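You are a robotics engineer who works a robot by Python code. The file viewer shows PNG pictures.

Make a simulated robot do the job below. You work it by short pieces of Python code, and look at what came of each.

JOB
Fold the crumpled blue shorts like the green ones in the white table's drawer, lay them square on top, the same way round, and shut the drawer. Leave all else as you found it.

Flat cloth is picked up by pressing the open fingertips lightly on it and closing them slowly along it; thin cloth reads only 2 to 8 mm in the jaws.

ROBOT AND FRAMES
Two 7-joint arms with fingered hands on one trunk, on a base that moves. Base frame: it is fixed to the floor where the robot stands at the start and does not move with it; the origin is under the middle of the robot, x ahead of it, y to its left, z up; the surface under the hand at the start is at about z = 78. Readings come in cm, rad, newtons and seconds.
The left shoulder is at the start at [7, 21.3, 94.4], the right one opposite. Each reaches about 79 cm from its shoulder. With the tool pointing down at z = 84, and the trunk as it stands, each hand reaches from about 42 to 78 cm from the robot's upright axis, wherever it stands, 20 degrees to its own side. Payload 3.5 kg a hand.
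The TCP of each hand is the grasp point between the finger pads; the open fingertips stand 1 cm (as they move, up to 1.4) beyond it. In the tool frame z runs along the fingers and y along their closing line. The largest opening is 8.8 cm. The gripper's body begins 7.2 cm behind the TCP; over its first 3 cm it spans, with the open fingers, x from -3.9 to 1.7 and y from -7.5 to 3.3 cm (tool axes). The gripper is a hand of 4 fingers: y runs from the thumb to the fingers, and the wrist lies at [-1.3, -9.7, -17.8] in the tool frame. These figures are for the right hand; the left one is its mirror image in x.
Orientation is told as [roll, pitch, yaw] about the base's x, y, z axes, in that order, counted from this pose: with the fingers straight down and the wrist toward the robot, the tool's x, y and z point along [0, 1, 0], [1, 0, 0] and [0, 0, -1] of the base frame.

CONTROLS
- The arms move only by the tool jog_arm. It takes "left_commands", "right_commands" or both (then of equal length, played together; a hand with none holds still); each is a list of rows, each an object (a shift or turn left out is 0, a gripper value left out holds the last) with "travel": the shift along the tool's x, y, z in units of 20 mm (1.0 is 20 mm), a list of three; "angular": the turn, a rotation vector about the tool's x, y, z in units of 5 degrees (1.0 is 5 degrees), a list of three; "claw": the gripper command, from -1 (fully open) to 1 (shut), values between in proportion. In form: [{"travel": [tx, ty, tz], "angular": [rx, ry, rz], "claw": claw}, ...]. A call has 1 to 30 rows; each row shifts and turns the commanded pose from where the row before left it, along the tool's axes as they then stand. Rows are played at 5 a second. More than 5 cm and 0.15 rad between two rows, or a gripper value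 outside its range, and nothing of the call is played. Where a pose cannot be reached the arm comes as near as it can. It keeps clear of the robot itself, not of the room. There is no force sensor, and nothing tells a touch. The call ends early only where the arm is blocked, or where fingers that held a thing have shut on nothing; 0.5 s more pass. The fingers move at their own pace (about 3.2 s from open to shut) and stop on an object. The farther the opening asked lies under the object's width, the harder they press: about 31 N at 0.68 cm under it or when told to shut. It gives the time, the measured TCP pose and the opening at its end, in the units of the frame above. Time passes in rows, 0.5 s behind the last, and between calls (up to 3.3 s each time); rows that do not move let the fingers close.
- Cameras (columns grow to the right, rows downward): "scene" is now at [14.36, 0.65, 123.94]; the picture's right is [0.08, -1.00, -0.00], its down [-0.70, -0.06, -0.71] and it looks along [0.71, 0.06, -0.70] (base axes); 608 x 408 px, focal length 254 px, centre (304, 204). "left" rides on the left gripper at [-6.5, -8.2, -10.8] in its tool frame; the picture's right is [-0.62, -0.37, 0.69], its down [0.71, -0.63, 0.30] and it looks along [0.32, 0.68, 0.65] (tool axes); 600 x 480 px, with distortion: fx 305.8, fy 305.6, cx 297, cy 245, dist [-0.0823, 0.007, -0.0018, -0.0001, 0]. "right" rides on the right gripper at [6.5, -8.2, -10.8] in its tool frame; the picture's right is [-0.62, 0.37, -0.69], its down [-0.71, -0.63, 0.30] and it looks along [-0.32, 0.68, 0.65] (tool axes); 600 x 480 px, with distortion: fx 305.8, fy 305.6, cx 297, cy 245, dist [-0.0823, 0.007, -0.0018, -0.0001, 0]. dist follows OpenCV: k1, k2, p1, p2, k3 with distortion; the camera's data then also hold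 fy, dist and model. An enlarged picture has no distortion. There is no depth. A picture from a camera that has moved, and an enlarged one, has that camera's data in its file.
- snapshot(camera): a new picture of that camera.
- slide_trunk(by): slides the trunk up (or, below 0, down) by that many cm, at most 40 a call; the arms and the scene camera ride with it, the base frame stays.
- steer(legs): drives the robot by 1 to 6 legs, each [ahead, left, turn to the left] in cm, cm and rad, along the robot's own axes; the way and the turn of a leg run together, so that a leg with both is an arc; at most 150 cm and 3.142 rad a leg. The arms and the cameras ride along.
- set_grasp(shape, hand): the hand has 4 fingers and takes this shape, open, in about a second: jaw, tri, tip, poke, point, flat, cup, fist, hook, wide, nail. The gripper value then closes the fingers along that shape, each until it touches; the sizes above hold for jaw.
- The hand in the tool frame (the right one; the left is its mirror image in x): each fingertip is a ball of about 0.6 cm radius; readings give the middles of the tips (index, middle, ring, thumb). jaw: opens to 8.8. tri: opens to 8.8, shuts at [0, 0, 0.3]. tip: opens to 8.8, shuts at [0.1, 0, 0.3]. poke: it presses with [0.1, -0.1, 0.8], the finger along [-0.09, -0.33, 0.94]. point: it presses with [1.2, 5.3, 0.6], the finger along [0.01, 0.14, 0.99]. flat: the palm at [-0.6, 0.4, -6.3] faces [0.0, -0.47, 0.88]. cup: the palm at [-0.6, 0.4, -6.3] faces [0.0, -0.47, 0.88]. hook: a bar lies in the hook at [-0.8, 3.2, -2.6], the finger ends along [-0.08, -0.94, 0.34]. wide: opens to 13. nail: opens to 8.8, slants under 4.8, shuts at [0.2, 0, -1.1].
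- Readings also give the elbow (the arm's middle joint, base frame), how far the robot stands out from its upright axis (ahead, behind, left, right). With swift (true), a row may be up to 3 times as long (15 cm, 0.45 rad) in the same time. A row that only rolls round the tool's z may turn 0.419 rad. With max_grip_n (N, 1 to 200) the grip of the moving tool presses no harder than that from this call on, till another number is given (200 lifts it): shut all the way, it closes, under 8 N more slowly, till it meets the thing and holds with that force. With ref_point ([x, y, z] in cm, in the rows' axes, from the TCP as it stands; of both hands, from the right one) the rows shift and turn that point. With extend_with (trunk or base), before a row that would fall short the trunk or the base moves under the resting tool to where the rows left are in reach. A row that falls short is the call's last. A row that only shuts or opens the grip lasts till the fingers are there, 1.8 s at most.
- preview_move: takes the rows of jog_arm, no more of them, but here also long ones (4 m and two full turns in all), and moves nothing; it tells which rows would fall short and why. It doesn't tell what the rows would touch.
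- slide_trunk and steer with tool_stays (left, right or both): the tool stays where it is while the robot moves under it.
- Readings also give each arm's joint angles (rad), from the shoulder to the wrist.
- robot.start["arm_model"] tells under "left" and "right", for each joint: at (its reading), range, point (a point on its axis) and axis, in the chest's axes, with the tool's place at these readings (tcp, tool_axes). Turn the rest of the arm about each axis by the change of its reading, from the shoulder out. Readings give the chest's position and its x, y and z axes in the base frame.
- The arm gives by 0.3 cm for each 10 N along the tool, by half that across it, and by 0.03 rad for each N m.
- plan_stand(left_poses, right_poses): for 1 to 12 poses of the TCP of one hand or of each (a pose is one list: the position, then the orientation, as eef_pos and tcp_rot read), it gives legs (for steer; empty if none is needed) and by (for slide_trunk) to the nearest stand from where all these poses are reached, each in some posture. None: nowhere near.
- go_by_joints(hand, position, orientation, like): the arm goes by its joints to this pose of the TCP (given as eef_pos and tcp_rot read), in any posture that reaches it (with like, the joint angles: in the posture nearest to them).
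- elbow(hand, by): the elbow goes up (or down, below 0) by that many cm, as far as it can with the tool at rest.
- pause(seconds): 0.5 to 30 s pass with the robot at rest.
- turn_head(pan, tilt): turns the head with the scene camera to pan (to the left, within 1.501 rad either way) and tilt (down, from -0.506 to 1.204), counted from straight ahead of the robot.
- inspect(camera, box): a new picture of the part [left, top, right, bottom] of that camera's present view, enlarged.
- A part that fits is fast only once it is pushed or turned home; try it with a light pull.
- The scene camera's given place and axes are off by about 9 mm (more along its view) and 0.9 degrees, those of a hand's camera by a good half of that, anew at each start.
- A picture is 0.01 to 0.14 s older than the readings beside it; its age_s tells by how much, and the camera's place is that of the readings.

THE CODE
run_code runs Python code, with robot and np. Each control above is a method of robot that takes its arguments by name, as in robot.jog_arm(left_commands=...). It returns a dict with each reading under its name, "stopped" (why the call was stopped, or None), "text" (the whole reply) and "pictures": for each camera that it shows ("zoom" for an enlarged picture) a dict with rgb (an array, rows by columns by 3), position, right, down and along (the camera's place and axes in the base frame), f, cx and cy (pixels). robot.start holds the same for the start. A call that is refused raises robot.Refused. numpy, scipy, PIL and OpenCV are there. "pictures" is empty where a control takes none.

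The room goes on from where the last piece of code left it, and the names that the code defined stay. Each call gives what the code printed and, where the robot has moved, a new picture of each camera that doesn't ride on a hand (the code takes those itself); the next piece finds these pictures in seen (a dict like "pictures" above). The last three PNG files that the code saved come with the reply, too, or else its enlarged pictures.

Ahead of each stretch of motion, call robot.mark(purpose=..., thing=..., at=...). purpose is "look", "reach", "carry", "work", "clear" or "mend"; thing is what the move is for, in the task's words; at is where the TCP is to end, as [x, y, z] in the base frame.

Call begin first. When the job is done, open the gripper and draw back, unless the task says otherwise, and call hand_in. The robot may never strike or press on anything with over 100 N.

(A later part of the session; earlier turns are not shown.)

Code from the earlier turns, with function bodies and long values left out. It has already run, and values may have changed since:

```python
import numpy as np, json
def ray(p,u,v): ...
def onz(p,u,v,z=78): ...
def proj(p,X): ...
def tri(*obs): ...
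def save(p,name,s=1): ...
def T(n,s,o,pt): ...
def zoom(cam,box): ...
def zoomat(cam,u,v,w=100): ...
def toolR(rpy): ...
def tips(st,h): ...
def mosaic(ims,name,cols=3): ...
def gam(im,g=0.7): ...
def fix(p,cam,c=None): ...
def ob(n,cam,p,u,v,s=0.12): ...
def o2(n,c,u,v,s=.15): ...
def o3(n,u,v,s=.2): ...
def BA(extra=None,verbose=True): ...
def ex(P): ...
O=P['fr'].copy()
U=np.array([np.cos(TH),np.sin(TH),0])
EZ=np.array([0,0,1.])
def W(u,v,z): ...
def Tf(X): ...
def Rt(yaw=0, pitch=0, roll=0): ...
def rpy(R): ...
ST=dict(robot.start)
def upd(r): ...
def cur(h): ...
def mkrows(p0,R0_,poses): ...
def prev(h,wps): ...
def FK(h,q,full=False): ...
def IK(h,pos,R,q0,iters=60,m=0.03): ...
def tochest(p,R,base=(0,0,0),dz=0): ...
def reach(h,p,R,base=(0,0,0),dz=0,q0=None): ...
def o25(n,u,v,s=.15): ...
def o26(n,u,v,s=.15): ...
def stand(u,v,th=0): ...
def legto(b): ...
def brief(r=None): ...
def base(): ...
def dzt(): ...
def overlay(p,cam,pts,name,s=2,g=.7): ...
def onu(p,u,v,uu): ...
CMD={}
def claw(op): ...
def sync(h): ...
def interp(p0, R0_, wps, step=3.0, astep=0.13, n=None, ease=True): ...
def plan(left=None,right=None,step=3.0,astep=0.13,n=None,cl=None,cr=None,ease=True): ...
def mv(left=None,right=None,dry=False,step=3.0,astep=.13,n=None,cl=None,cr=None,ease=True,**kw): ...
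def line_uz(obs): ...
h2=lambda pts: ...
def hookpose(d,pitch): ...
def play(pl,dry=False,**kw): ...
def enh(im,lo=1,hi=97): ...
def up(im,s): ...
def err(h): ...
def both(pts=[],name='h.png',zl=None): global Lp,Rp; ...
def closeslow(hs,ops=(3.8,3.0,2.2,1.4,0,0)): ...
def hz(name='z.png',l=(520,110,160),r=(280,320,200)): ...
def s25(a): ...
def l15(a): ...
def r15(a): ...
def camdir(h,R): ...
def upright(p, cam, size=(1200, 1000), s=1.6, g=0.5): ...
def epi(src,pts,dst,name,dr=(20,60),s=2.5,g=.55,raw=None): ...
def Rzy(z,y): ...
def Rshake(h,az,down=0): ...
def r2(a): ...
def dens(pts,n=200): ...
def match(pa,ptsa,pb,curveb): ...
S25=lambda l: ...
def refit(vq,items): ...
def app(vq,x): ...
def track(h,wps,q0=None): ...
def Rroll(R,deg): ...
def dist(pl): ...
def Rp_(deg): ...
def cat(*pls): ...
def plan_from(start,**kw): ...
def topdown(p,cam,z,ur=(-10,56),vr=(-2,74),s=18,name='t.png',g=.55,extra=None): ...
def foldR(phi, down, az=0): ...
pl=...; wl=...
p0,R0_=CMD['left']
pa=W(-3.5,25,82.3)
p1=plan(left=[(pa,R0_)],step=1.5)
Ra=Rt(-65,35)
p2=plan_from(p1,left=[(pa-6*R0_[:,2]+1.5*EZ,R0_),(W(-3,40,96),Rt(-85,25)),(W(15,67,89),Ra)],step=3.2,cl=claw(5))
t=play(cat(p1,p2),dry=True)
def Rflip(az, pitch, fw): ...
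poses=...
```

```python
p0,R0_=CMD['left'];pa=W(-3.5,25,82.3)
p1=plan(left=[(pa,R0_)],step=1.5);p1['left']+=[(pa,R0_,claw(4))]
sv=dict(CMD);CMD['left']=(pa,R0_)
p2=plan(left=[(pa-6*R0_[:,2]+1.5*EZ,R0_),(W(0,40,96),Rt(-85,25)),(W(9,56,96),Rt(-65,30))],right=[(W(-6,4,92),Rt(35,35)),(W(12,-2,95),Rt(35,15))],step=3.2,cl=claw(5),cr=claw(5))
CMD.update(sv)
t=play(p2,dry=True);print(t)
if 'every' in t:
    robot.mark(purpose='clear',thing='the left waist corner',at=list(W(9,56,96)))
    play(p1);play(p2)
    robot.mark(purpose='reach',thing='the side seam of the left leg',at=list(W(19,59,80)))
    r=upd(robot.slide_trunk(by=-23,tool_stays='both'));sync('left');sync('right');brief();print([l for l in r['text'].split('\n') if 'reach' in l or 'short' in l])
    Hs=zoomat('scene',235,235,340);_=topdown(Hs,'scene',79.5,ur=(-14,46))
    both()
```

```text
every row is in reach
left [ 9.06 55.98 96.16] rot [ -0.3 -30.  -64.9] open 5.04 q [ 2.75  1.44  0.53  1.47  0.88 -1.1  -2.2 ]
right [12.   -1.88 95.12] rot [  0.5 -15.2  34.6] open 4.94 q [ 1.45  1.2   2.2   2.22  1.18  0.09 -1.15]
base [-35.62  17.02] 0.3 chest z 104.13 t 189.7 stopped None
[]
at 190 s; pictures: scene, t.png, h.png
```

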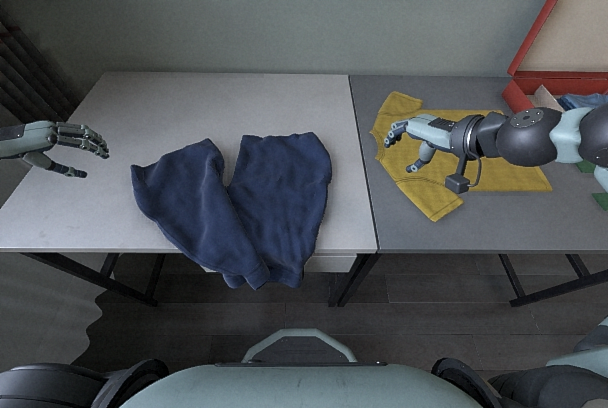

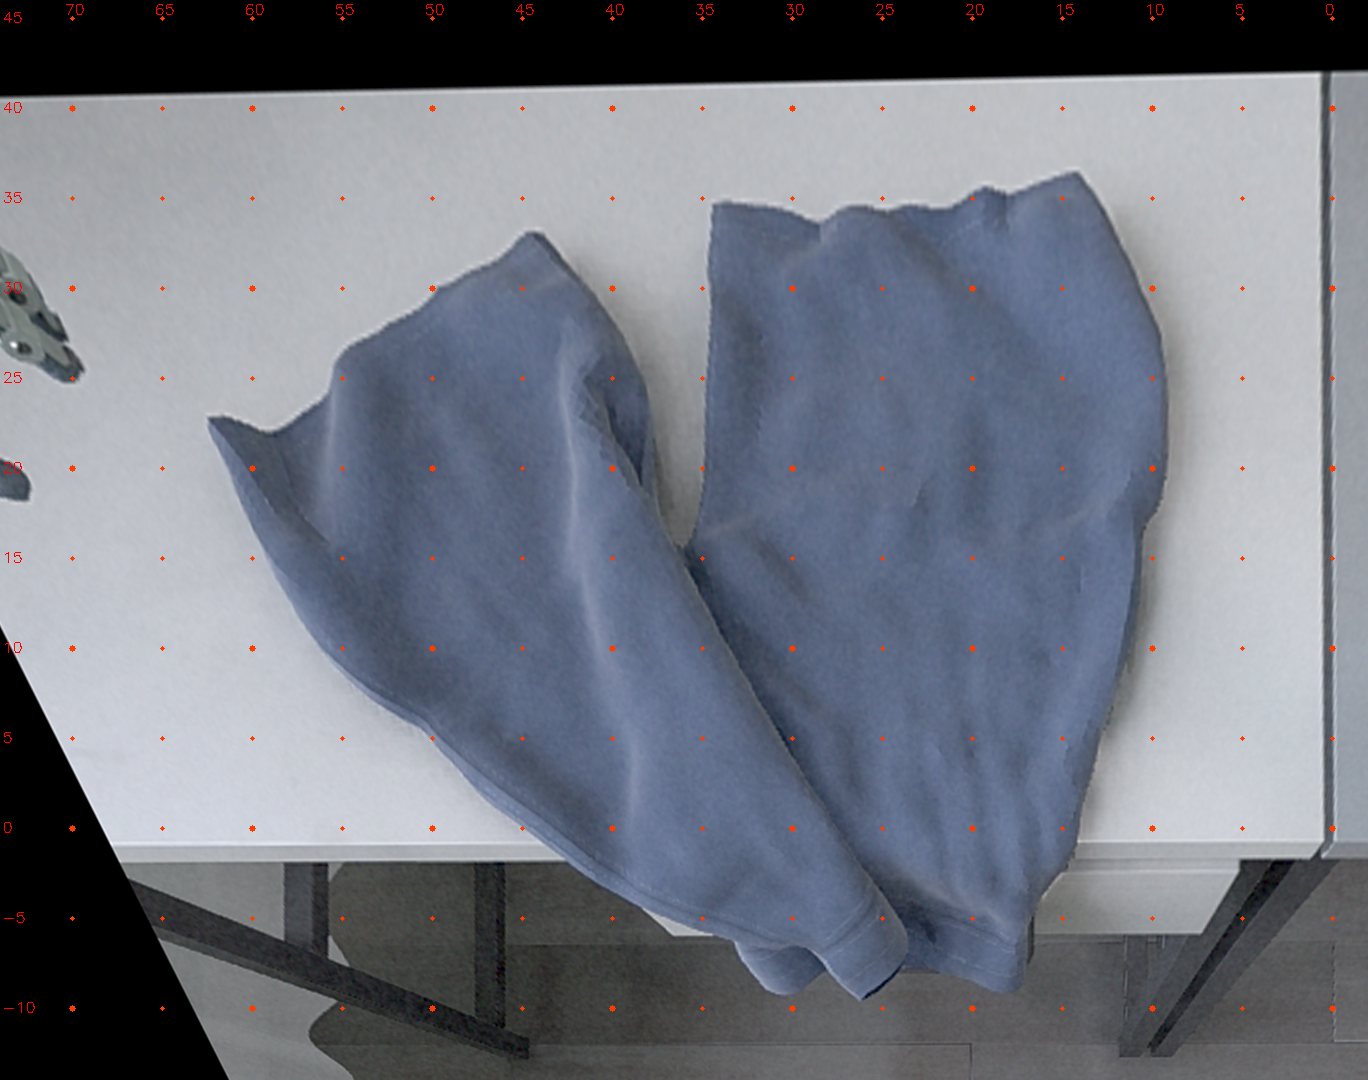

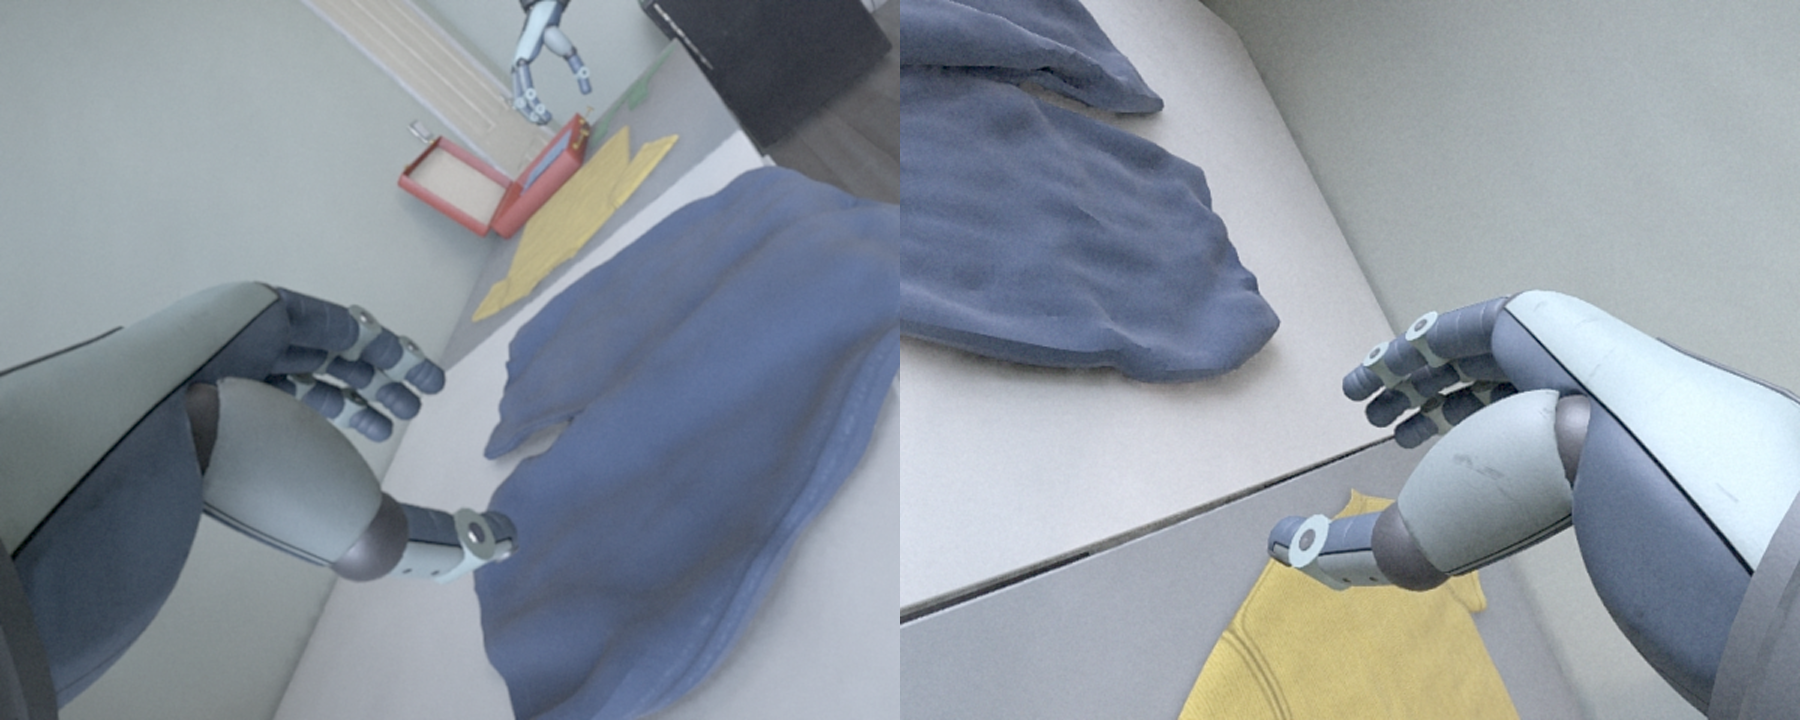

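```python
Ra=Rt(-62,38)
wl=[(W(13,63,92),Ra),(W(15.5,64,85),Ra)]
t=mv(left=wl,dry=True);print(t)
if 'every' in t:
    mv(left=wl,step=2.6);brief()
    Lp=robot.snapshot(camera='left')['pictures']['left'];_=overlay(Lp,'left',[],'l.png',2,.55)
    Hs2=zoomat('scene',145,190,90);_=overlay(Hs2,'scene',list(tips(ST,'left')),'z.png',2,.5)
```

```text
every row is in reach
left [15.49 64.   84.93] rot [  0.3 -38.  -62.2] open 5.04 q [ 1.41  1.21  1.33  0.76  0.01 -1.49 -1.88]
right [11.95 -1.87 95.07] rot [  0.4 -15.2  34.6] open 4.94 q [ 1.45  1.2   2.2   2.22  1.17  0.09 -1.15]
base [-35.62  17.02] 0.3 chest z 104.14 t 191.9 stopped None
at 192 s; pictures: scene, l.png, z.png
```

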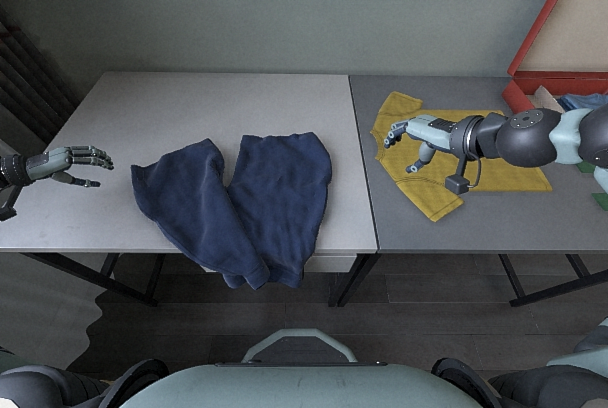

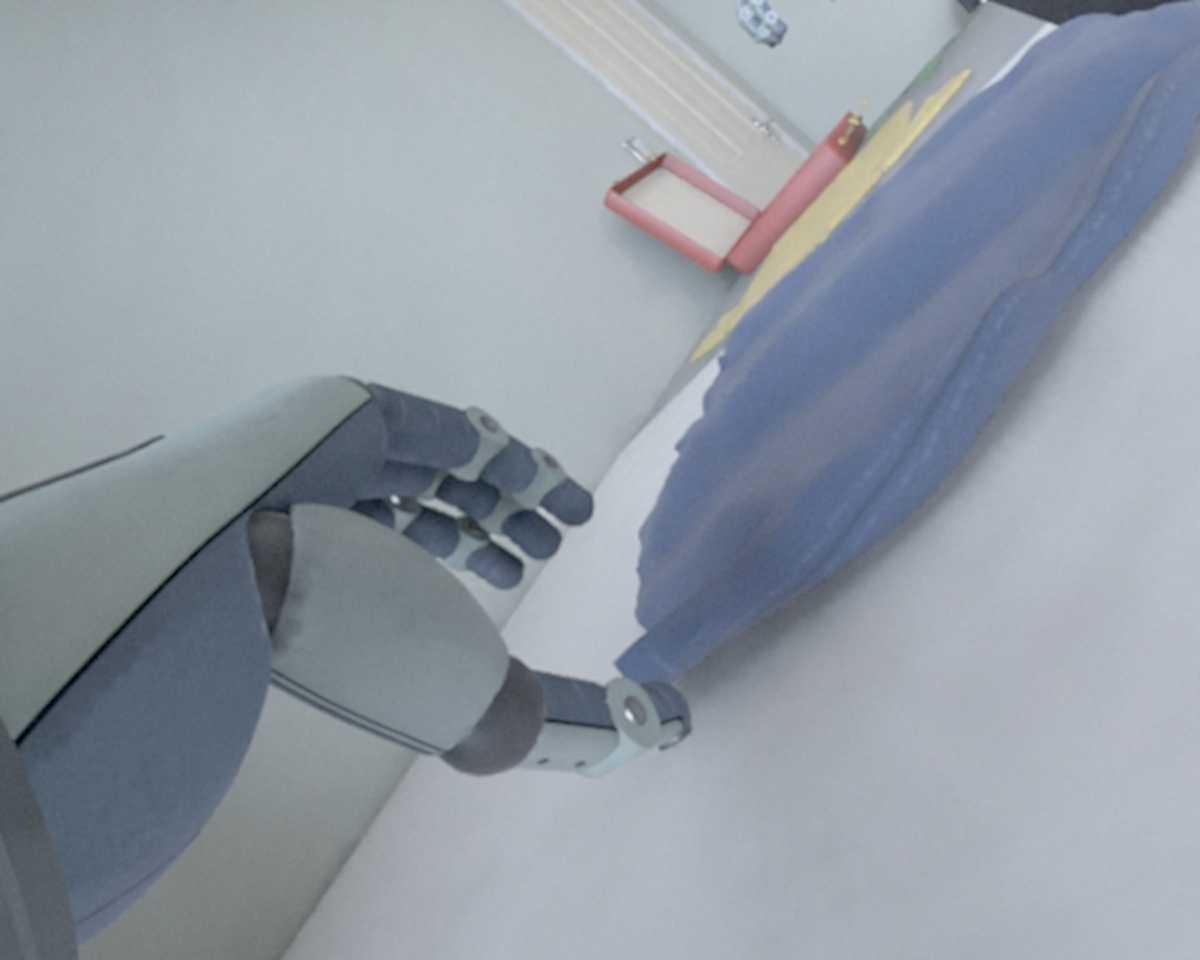

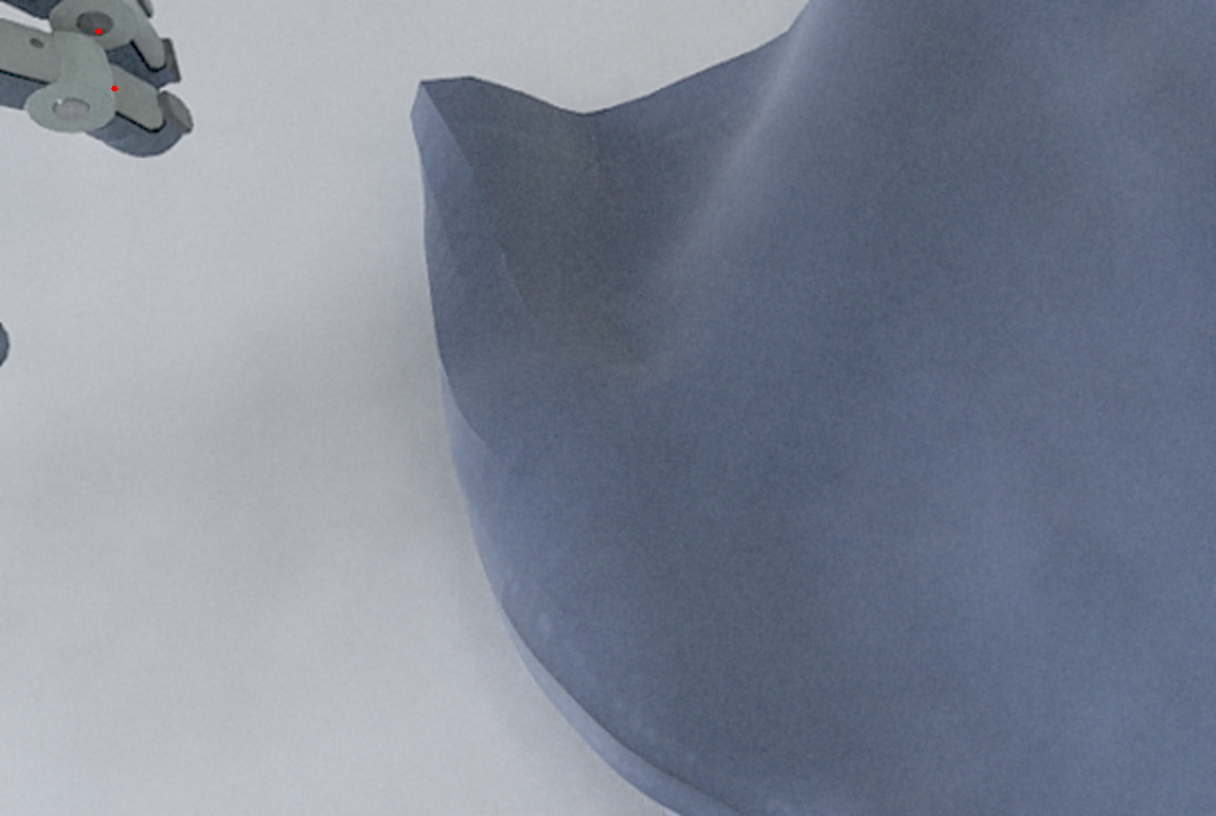

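```python
b=zoomat('left',395,275,200);Vb=upright(b,'left',(1500,900),1.9,.5);save(Vb,'b.png')
Lf=fix(Lp,'left');H2f=fix(Hs2,'scene')
X,e=tri((H2f,*r2((421,82))),(Lf,*r2((616,663))));print('corner',Tf(X),e)
print('seam');_=match(H2f,[r2(a) for a in((412,118),(425,240),(443,370),(505,610),(600,725),(700,790))],Lf,[r2(a) for a in((640,680),(700,655),(790,595),(830,545),(900,470),(945,380),(1000,295),(1050,275))])
# table height in this hand's frame from the far table edge and the gap between the tables
for a_ in((283,958),(415,757),(520,603),(600,478)):
    o,d=ray(Lf,*r2(a_));t_=(69.55-(o-O)@U)/(d@U);print('far edge',Tf(o+t_*d))
print(Tf(tips(ST,'left')),Tf(Lf['position']))
```

```text
corner [21.51 61.16 81.38] [np.float64(0.39052139822706233), np.float64(0.390521398227057)]
seam
    (205.75, 58.75) [20.84 61.28 80.59] 0.0
    (212.25, 119.75) [18.28 60.38 80.07] 0.02
    (221.25, 184.75) [15.46 59.17 79.81] 0.01
    (252.25, 304.75) [ 9.45 55.27 81.03] 0.0
    (299.75, 362.25) [ 7.17 52.88 81.02] 0.0
    (349.75, 394.75) [ 6.51 51.41 80.15] 0.08
far edge [69.55 75.62 78.97]
far edge [69.55 56.01 79.36]
far edge [69.55 34.54 79.36]
far edge [69.55  9.65 80.01]
[[16.34 61.33 86.54]
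 [17.56 62.07 86.6 ]
 [18.84 62.98 86.79]
 [14.38 66.1  82.76]] [ 3.52 72.12 88.08]
at 192 s; pictures: b.png
```

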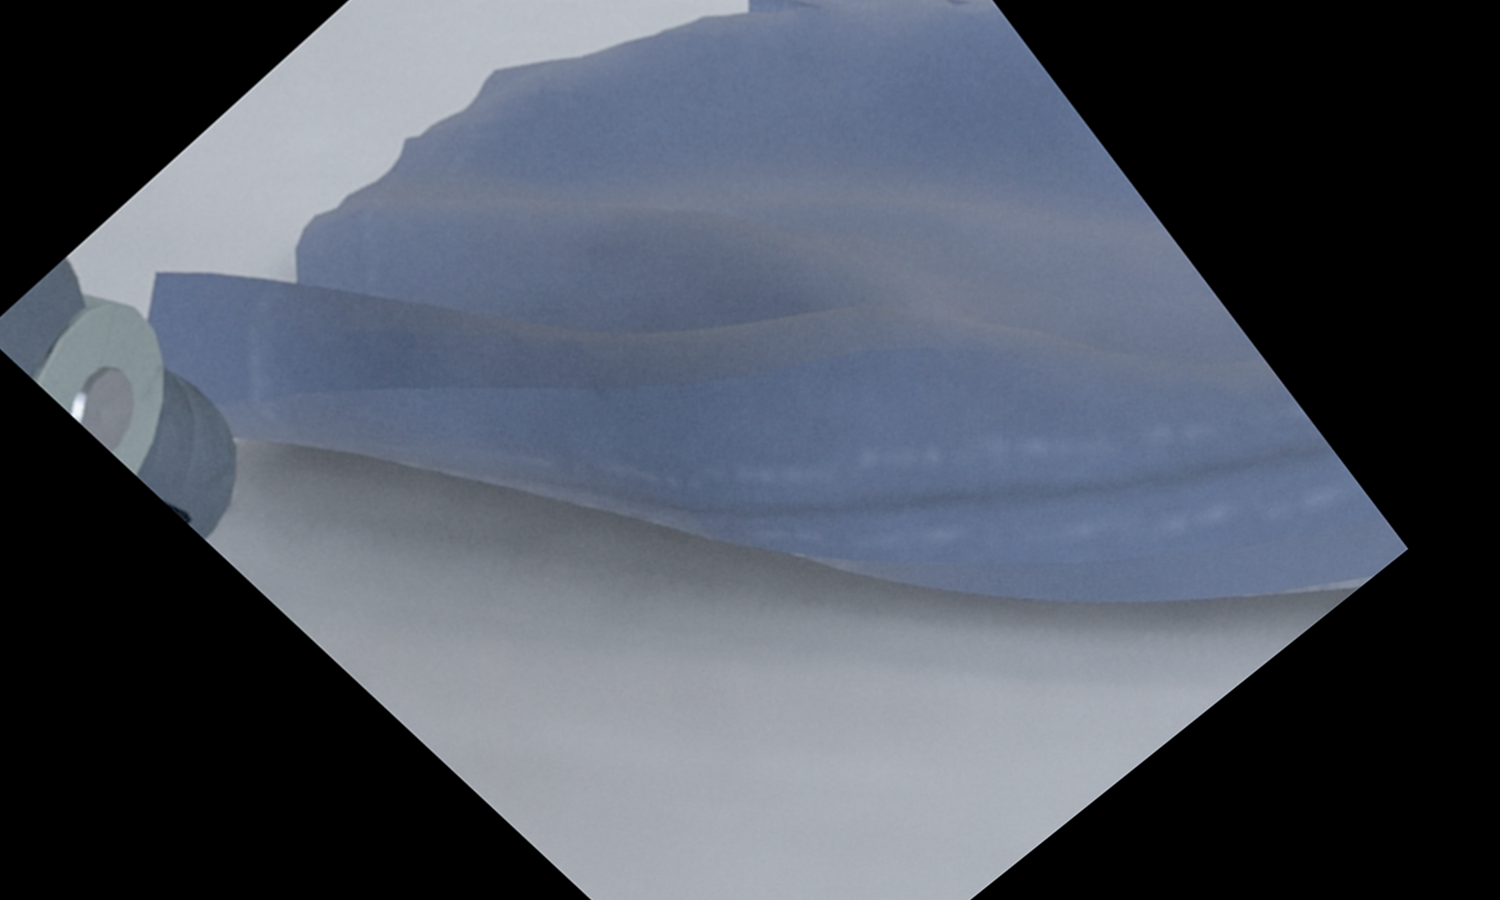

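```python
Ra=Rt(-65,30);inw=Ra[:,1]-Ra[2,1]*EZ;inw/=np.linalg.norm(inw)
E0=W(17.3,60.4,0);gL=E0+1.8*inw+81.6*EZ
mv(left=[(gL+1.0*EZ-1.0*inw,Ra),(gL,Ra)],step=1.6,cl=claw(5.5));e0=err('left');print(e0,Tf(tips(ST,'left')))
for k in range(3):
    gL=gL-0.45*EZ
    mv(left=[(gL,Ra)],n=1);e=err('left');print(Tf(gL),e,np.array(ST['left_fingertips'])[3],np.round(np.degrees(ST['left_tcp_rot']),1))
    if e[2]-e0[2]>0.15: break
b=zoomat('left',330,320,260);_=overlay(b,'left',[],'l.png',2,.5)
Hs2=zoomat('scene',135,185,90);_=overlay(Hs2,'scene',[],'z.png',2,.5)
```

```text
[-0.   -0.   -0.03] [[18.88 55.77 82.94]
 [20.21 56.37 82.97]
 [21.5  57.13 83.3 ]
 [16.92 61.33 79.63]]
[18.06 58.77 81.15] [0.05 0.08 0.13] [-0.11 -3.25  0.33] [  0.5 -30.  -72.7]
at 194 s; pictures: scene, l.png, z.png
```

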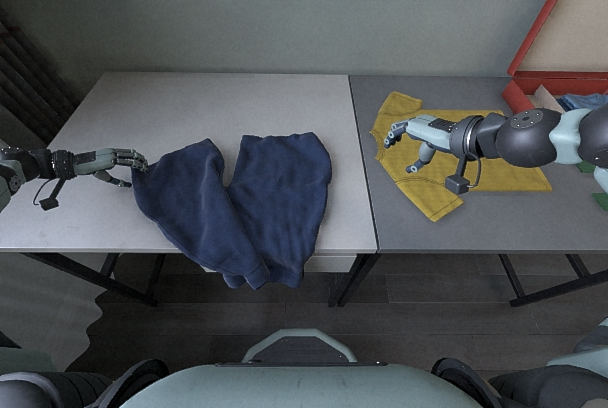

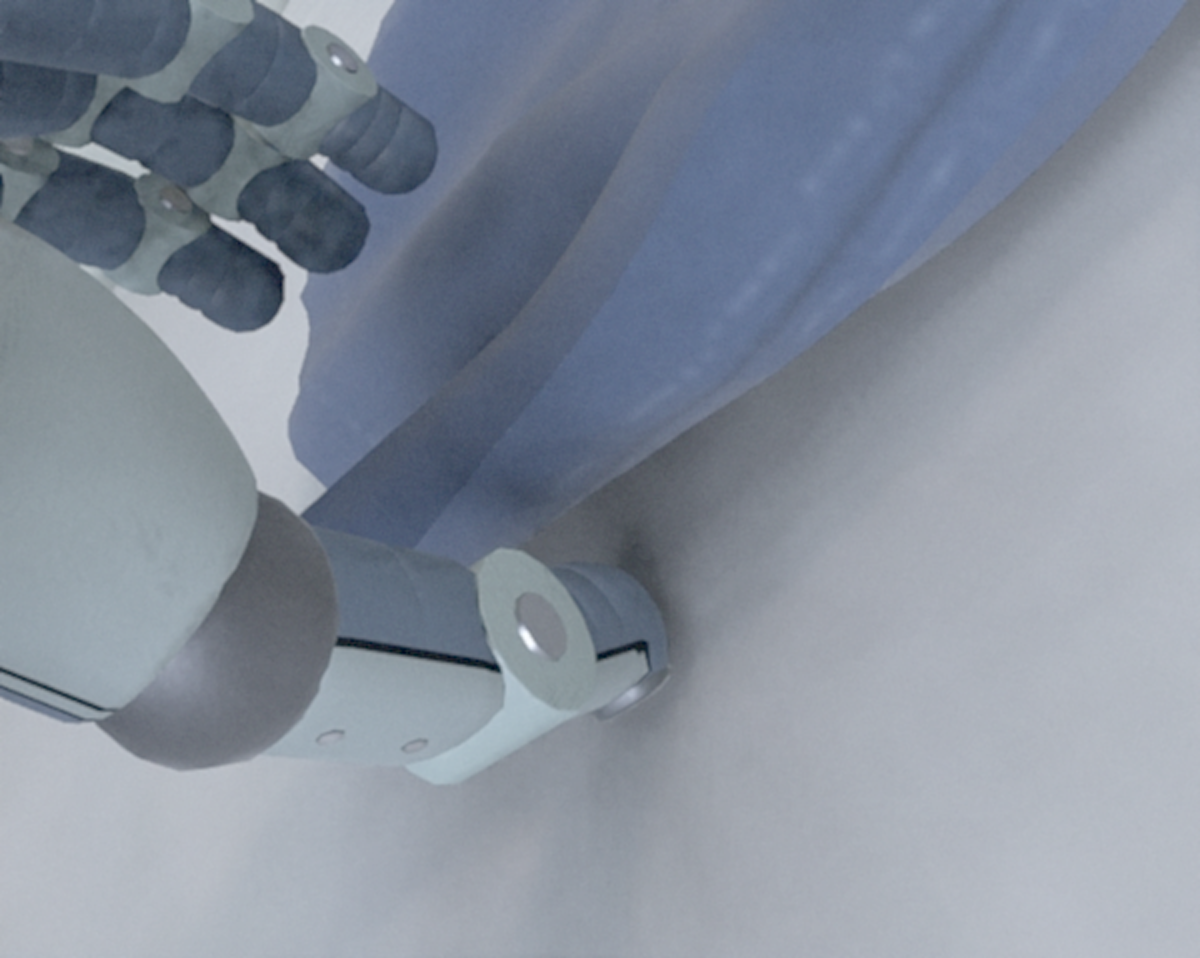

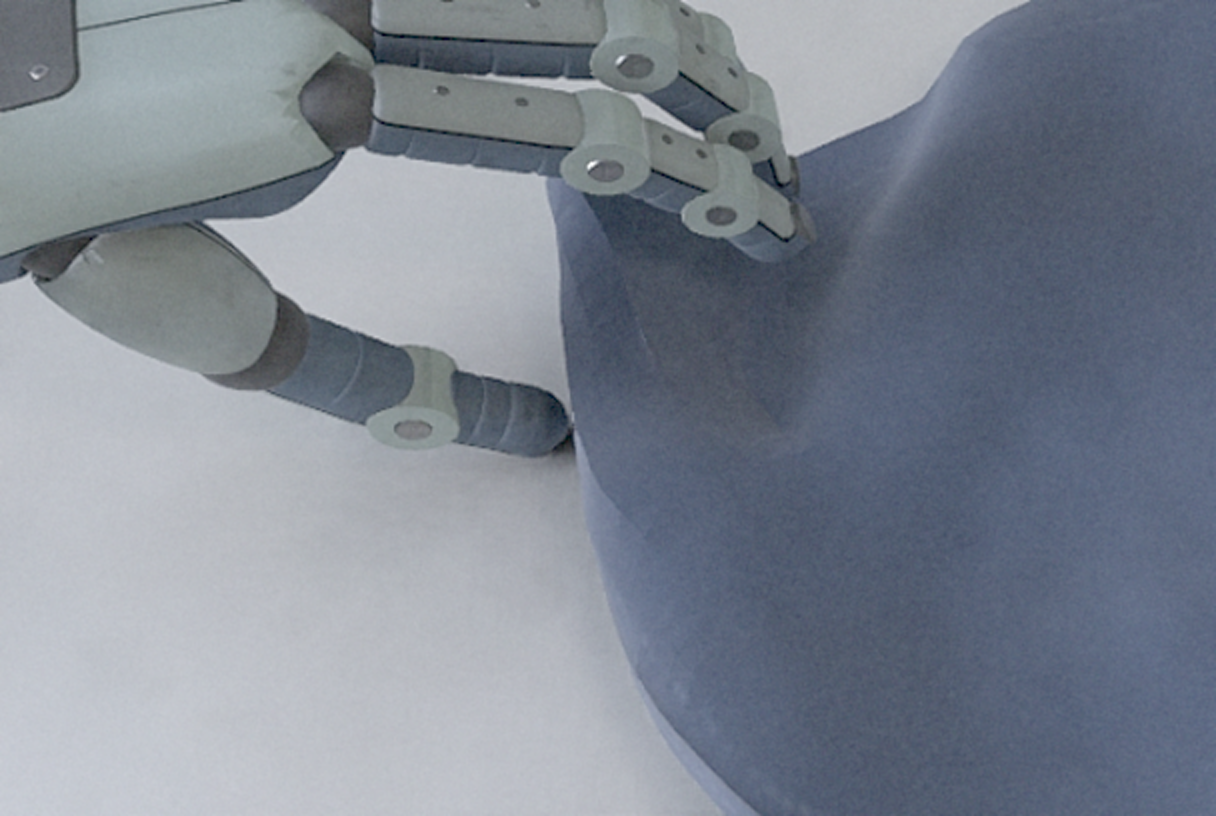

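```python
T0=tips(ST,'left')[3].copy();T0[2]=79.38
def thumbpose(T_,R_,op): return (T_-R_@np.array([0,-(op/2+0.62),0.33]),R_,claw(op))
play({'left':[thumbpose(T0+s*inw,Ra,op) for s,op in((0.7,5.5),(1.4,5.0),(2.0,4.3),(2.5,3.6),(2.9,2.9))]});print(err('left'),ST['left_opening'],Tf(tips(ST,'left')))
b=zoomat('left',330,320,260);_=overlay(b,'left',[],'l.png',2,.5)
Hs2=zoomat('scene',135,185,90);_=overlay(Hs2,'scene',[],'z.png',2,.5)
```

```text
[ 0.05  0.03 -0.02] 3.17 [[19.27 55.12 81.44]
 [20.71 55.7  81.54]
 [21.82 56.53 81.72]
 [18.14 58.69 79.49]]
at 197 s; pictures: scene, l.png, z.png
```

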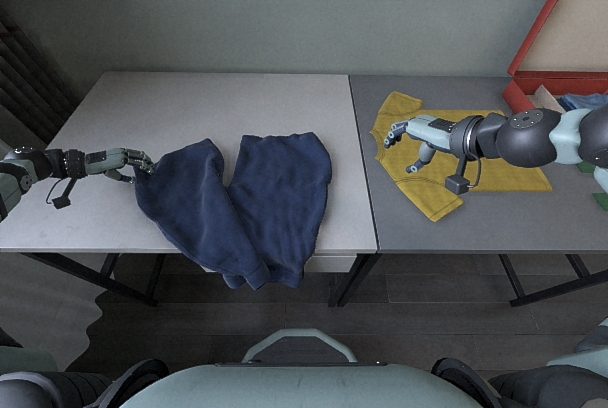

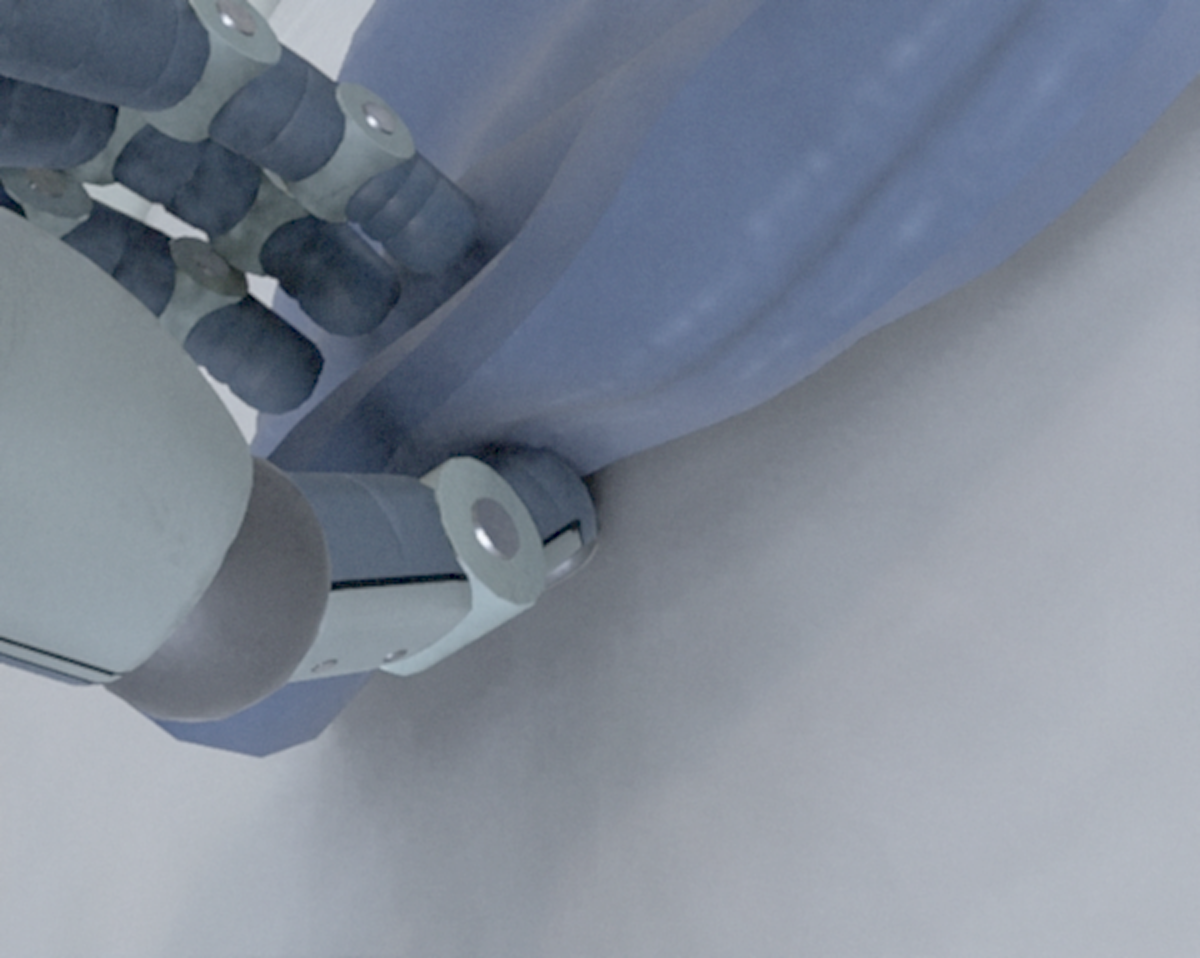

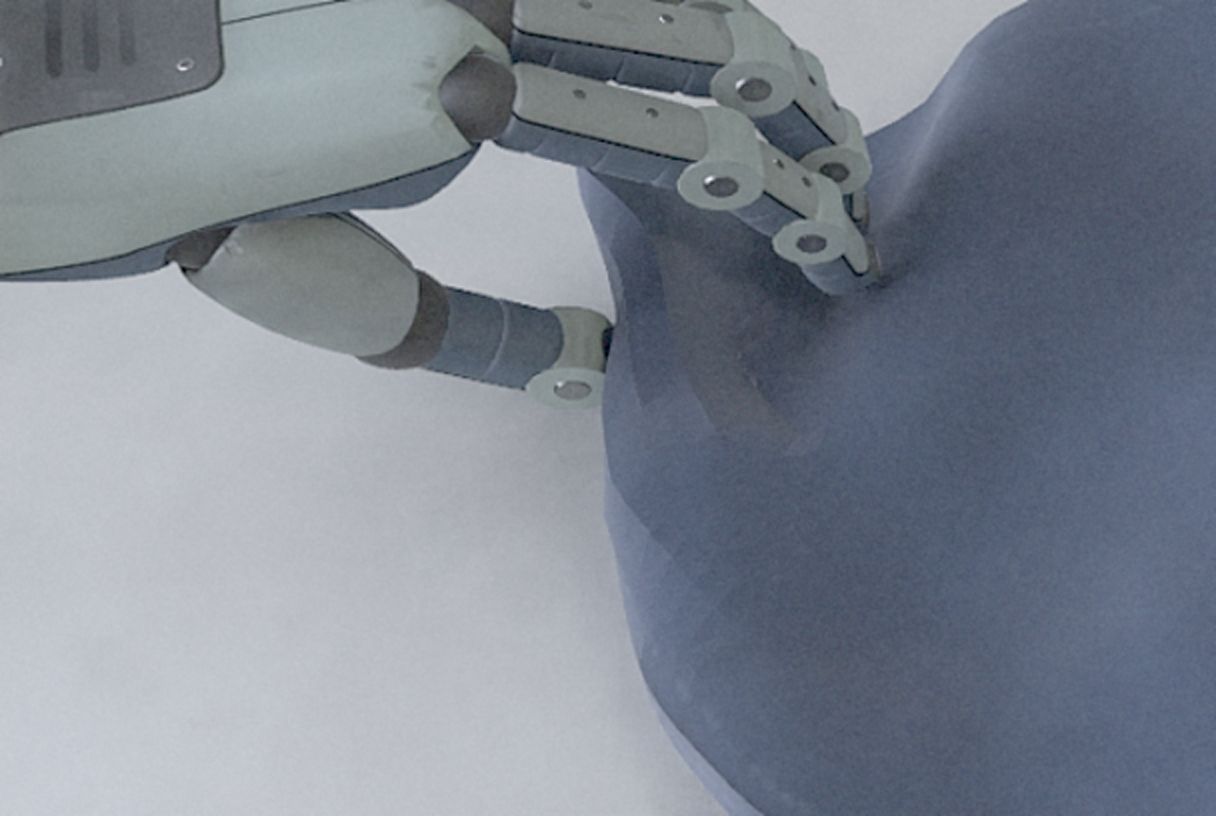

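```python
print(brief())
s=robot.snapshot(camera='scene')
both()
save(s['pictures']['scene']['rgb'],'s.png') if False else None
from PIL import Image
Image.fromarray(s['pictures']['scene']['rgb']).resize((1216,816),Image.LANCZOS).save('s.png')
```

```text
left [18.87 57.14 80.68] rot [  0.3 -30.  -65.3] open 3.17 q [ 1.54  1.11  1.08  0.93 -0.03 -1.25 -1.88]
right [12.   -1.89 95.05] rot [  0.5 -15.2  34.6] open 4.94 q [ 1.45  1.2   2.2   2.22  1.17  0.09 -1.15]
base [-35.62  17.02] 0.3 chest z 104.14 t 195.7 stopped None
None
at 197 s; pictures: h.png, s.png
```

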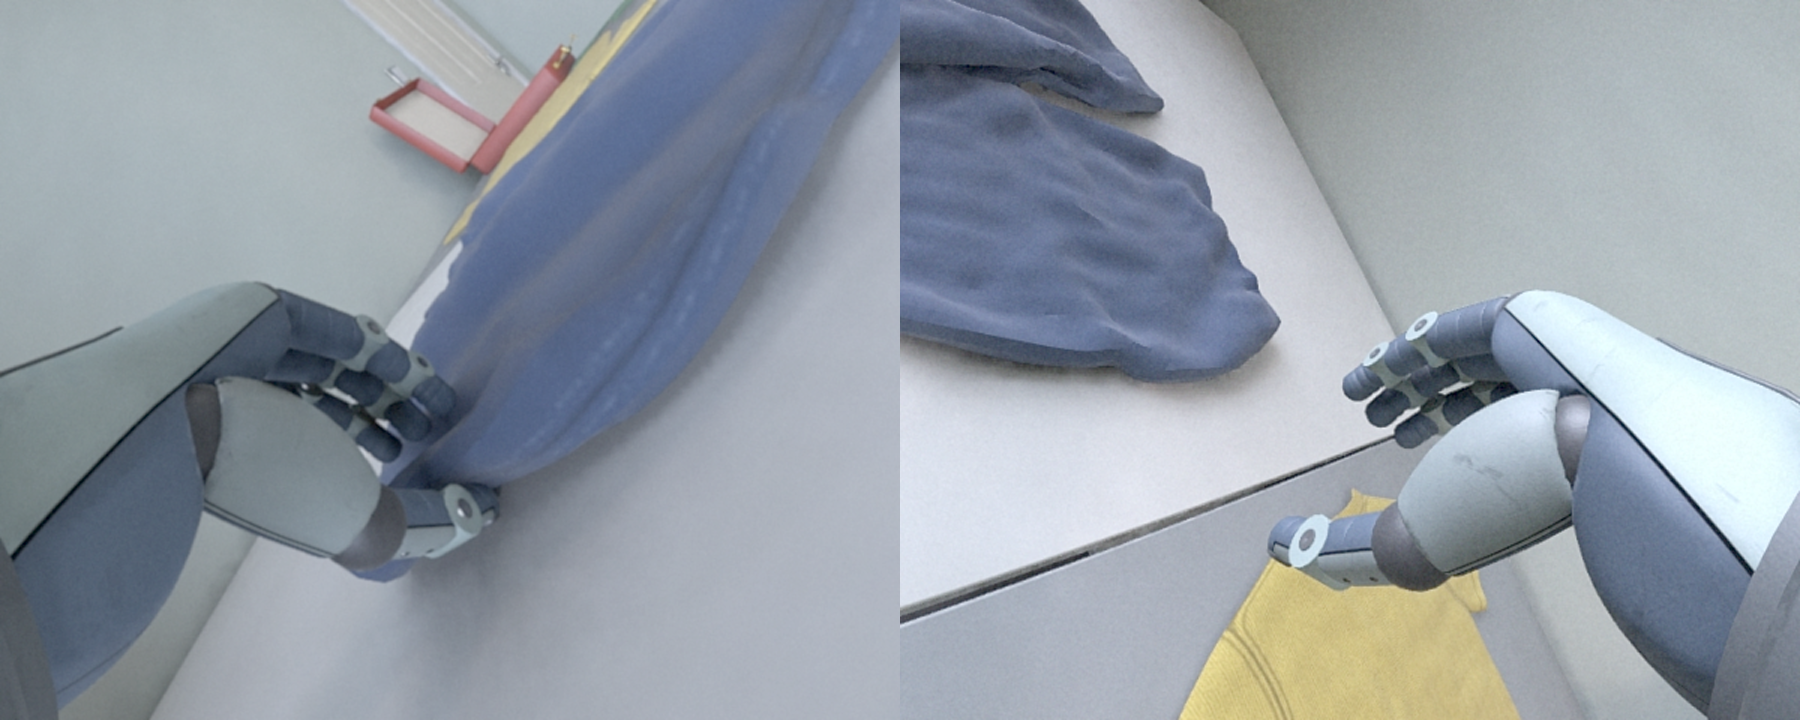

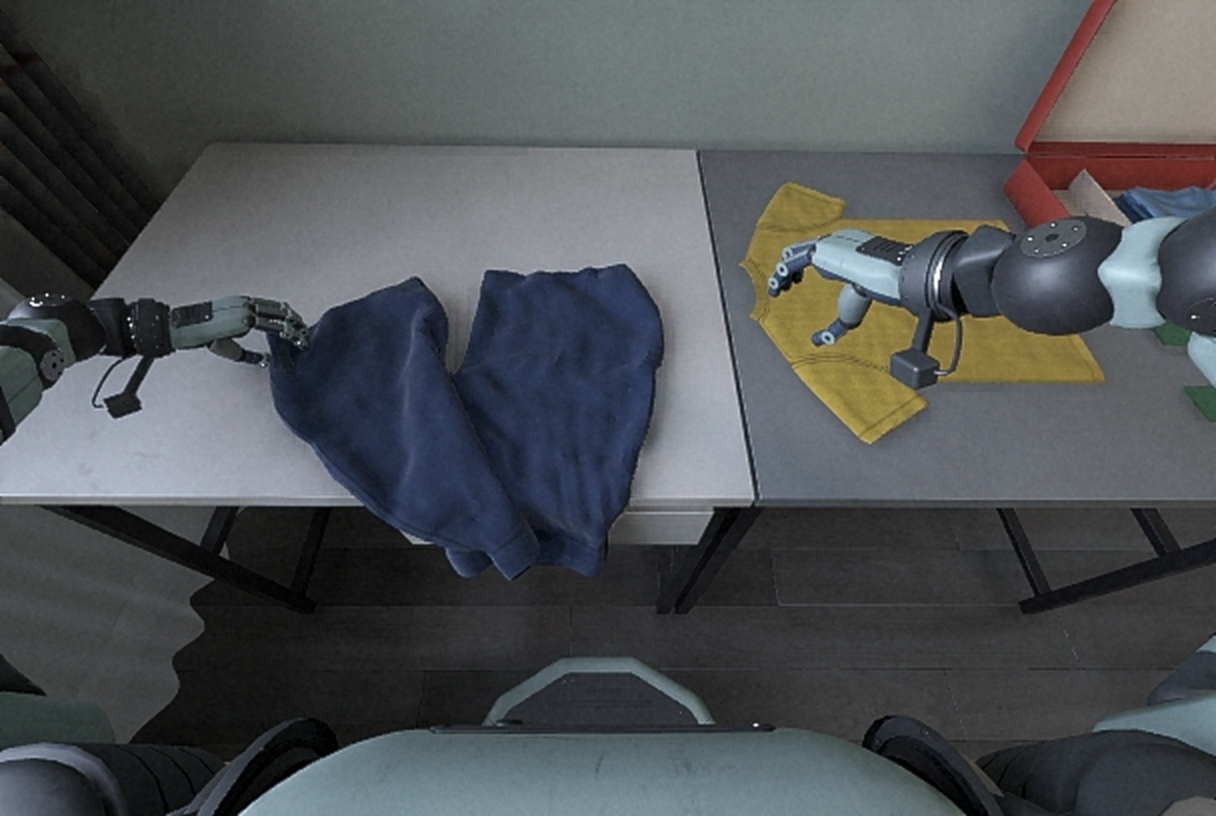

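```python
import inspect as _i
print(T0,inw,Tf(CMD['left'][0]) if isinstance(CMD['left'],(tuple,list)) else CMD['left'])
print(tips(ST,'left'))
z1=robot.inspect(camera='scene',box=[90,130,190,210])
z2=robot.inspect(camera='left',box=[220,230,400,400])
a=Image.fromarray(z1['pictures']['zoom']['rgb']); b=Image.fromarray(z2['pictures']['zoom']['rgb'])
print(a.size,b.size)
a=Image.fromarray((255*(np.asarray(a)/255.)**0.6).astype(np.uint8))
a.resize((1000,800)).save('a.png'); b.resize((900,850)).save('b.png')
```

```text
[72.83 27.77 79.38] [ 0.3  -0.95  0.  ] [18.82 57.1  80.7 ]
[[74.39 21.43 81.44]
 [75.89 21.81 81.54]
 [77.1  22.49 81.72]
 [73.73 25.12 79.49]]
(608, 408) (600, 479)
at 197 s; pictures: a.png, b.png
```

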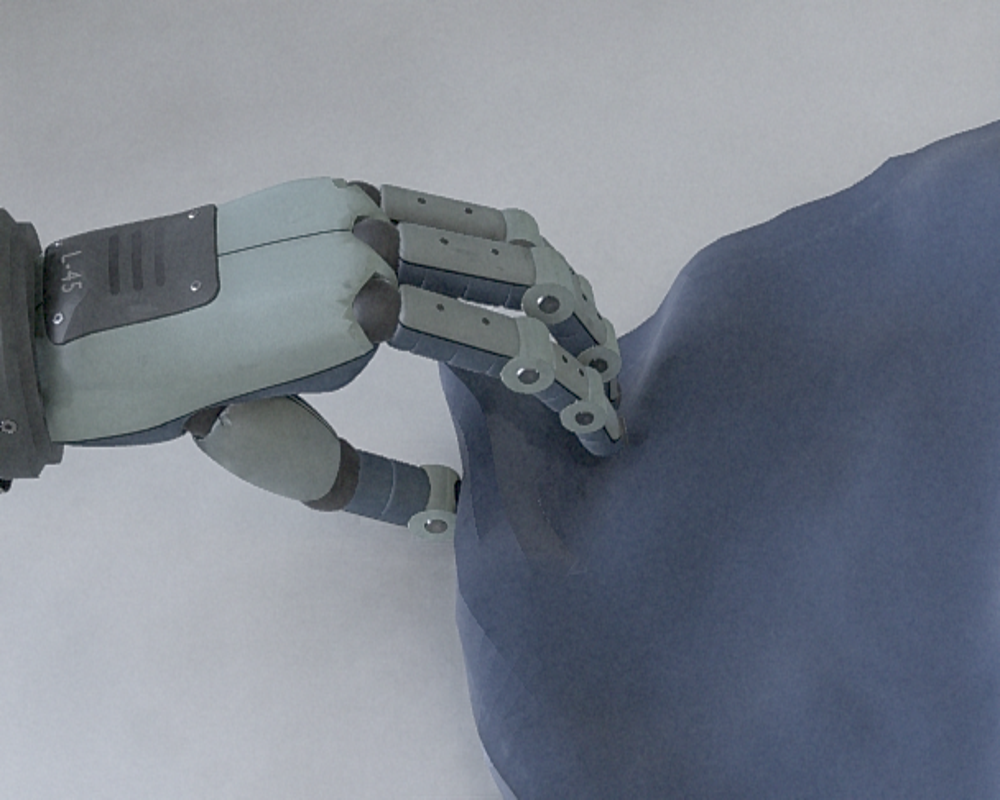

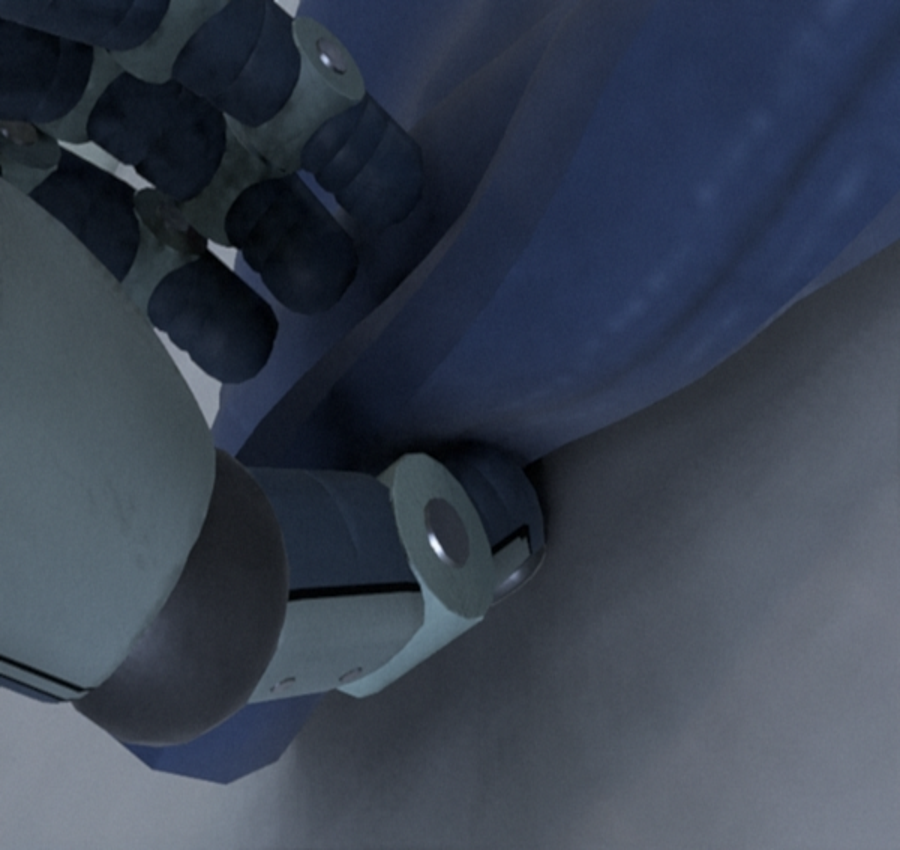

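```python
p0,R0=CMD['left']
p1=p0+0.3*inw
way=[(W(21,53,88),Rflip(-67,27,4)),(W(27,38,97),Rflip(-70,15,15)),(W(33,17,86),Rflip(-80,-10,25)),(W(33.5,13,83),Rflip(-80,-20,30))]
print(mv(left=way,dry=True))
robot.mark(purpose='reach',thing='blue shorts, outer hem corner of the left leg',at=list(map(float,p1)))
play({'left':[(p0+0.15*inw,R0,claw(2.0)),(p1,R0,claw(1.3)),(p1,R0,1.0),(p1,R0,1.0),(p1,R0,1.0)]},max_grip_n=14)
brief()
robot.mark(purpose='work',thing='blue shorts: fold the left leg over the right',at=list(map(float,way[-1][0])))
mv(left=way[:1],step=2.0)
brief()
def scn(name='s.png',g=0.7,box=None):
    s=robot.snapshot(camera='scene')['pictures']['scene'] if box is None else robot.inspect(camera='scene',box=box)['pictures']['zoom']
    im=(255*(s['rgb']/255.)**g).astype(np.uint8)
    Image.fromarray(im).resize((1216,816),Image.LANCZOS).save(name)
    return s
both(); S=scn(box=[60,80,400,310])
```

```text
every row is in reach
left [19.   56.85 80.69] rot [  0.3 -30.  -65.3] open 0.0 q [ 1.54  1.11  1.08  0.94 -0.03 -1.24 -1.88]
right [11.99 -1.9  95.04] rot [  0.5 -15.2  34.6] open 4.94 q [ 1.45  1.2   2.2   2.22  1.17  0.09 -1.15]
base [-35.62  17.02] 0.3 chest z 104.14 t 199.2 stopped None
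left [20.97 52.94 87.96] rot [  4.1 -28.6 -68.9] open 0.0 q [ 1.88  1.1   0.9   1.12  0.09 -1.13 -1.87]
right [11.99 -1.92 95.03] rot [  0.5 -15.2  34.6] open 4.94 q [ 1.45  1.2   2.2   2.22  1.17  0.09 -1.15]
base [-35.62  17.02] 0.3 chest z 104.14 t 201.0 stopped None
at 201 s; pictures: scene, h.png, s.png
```

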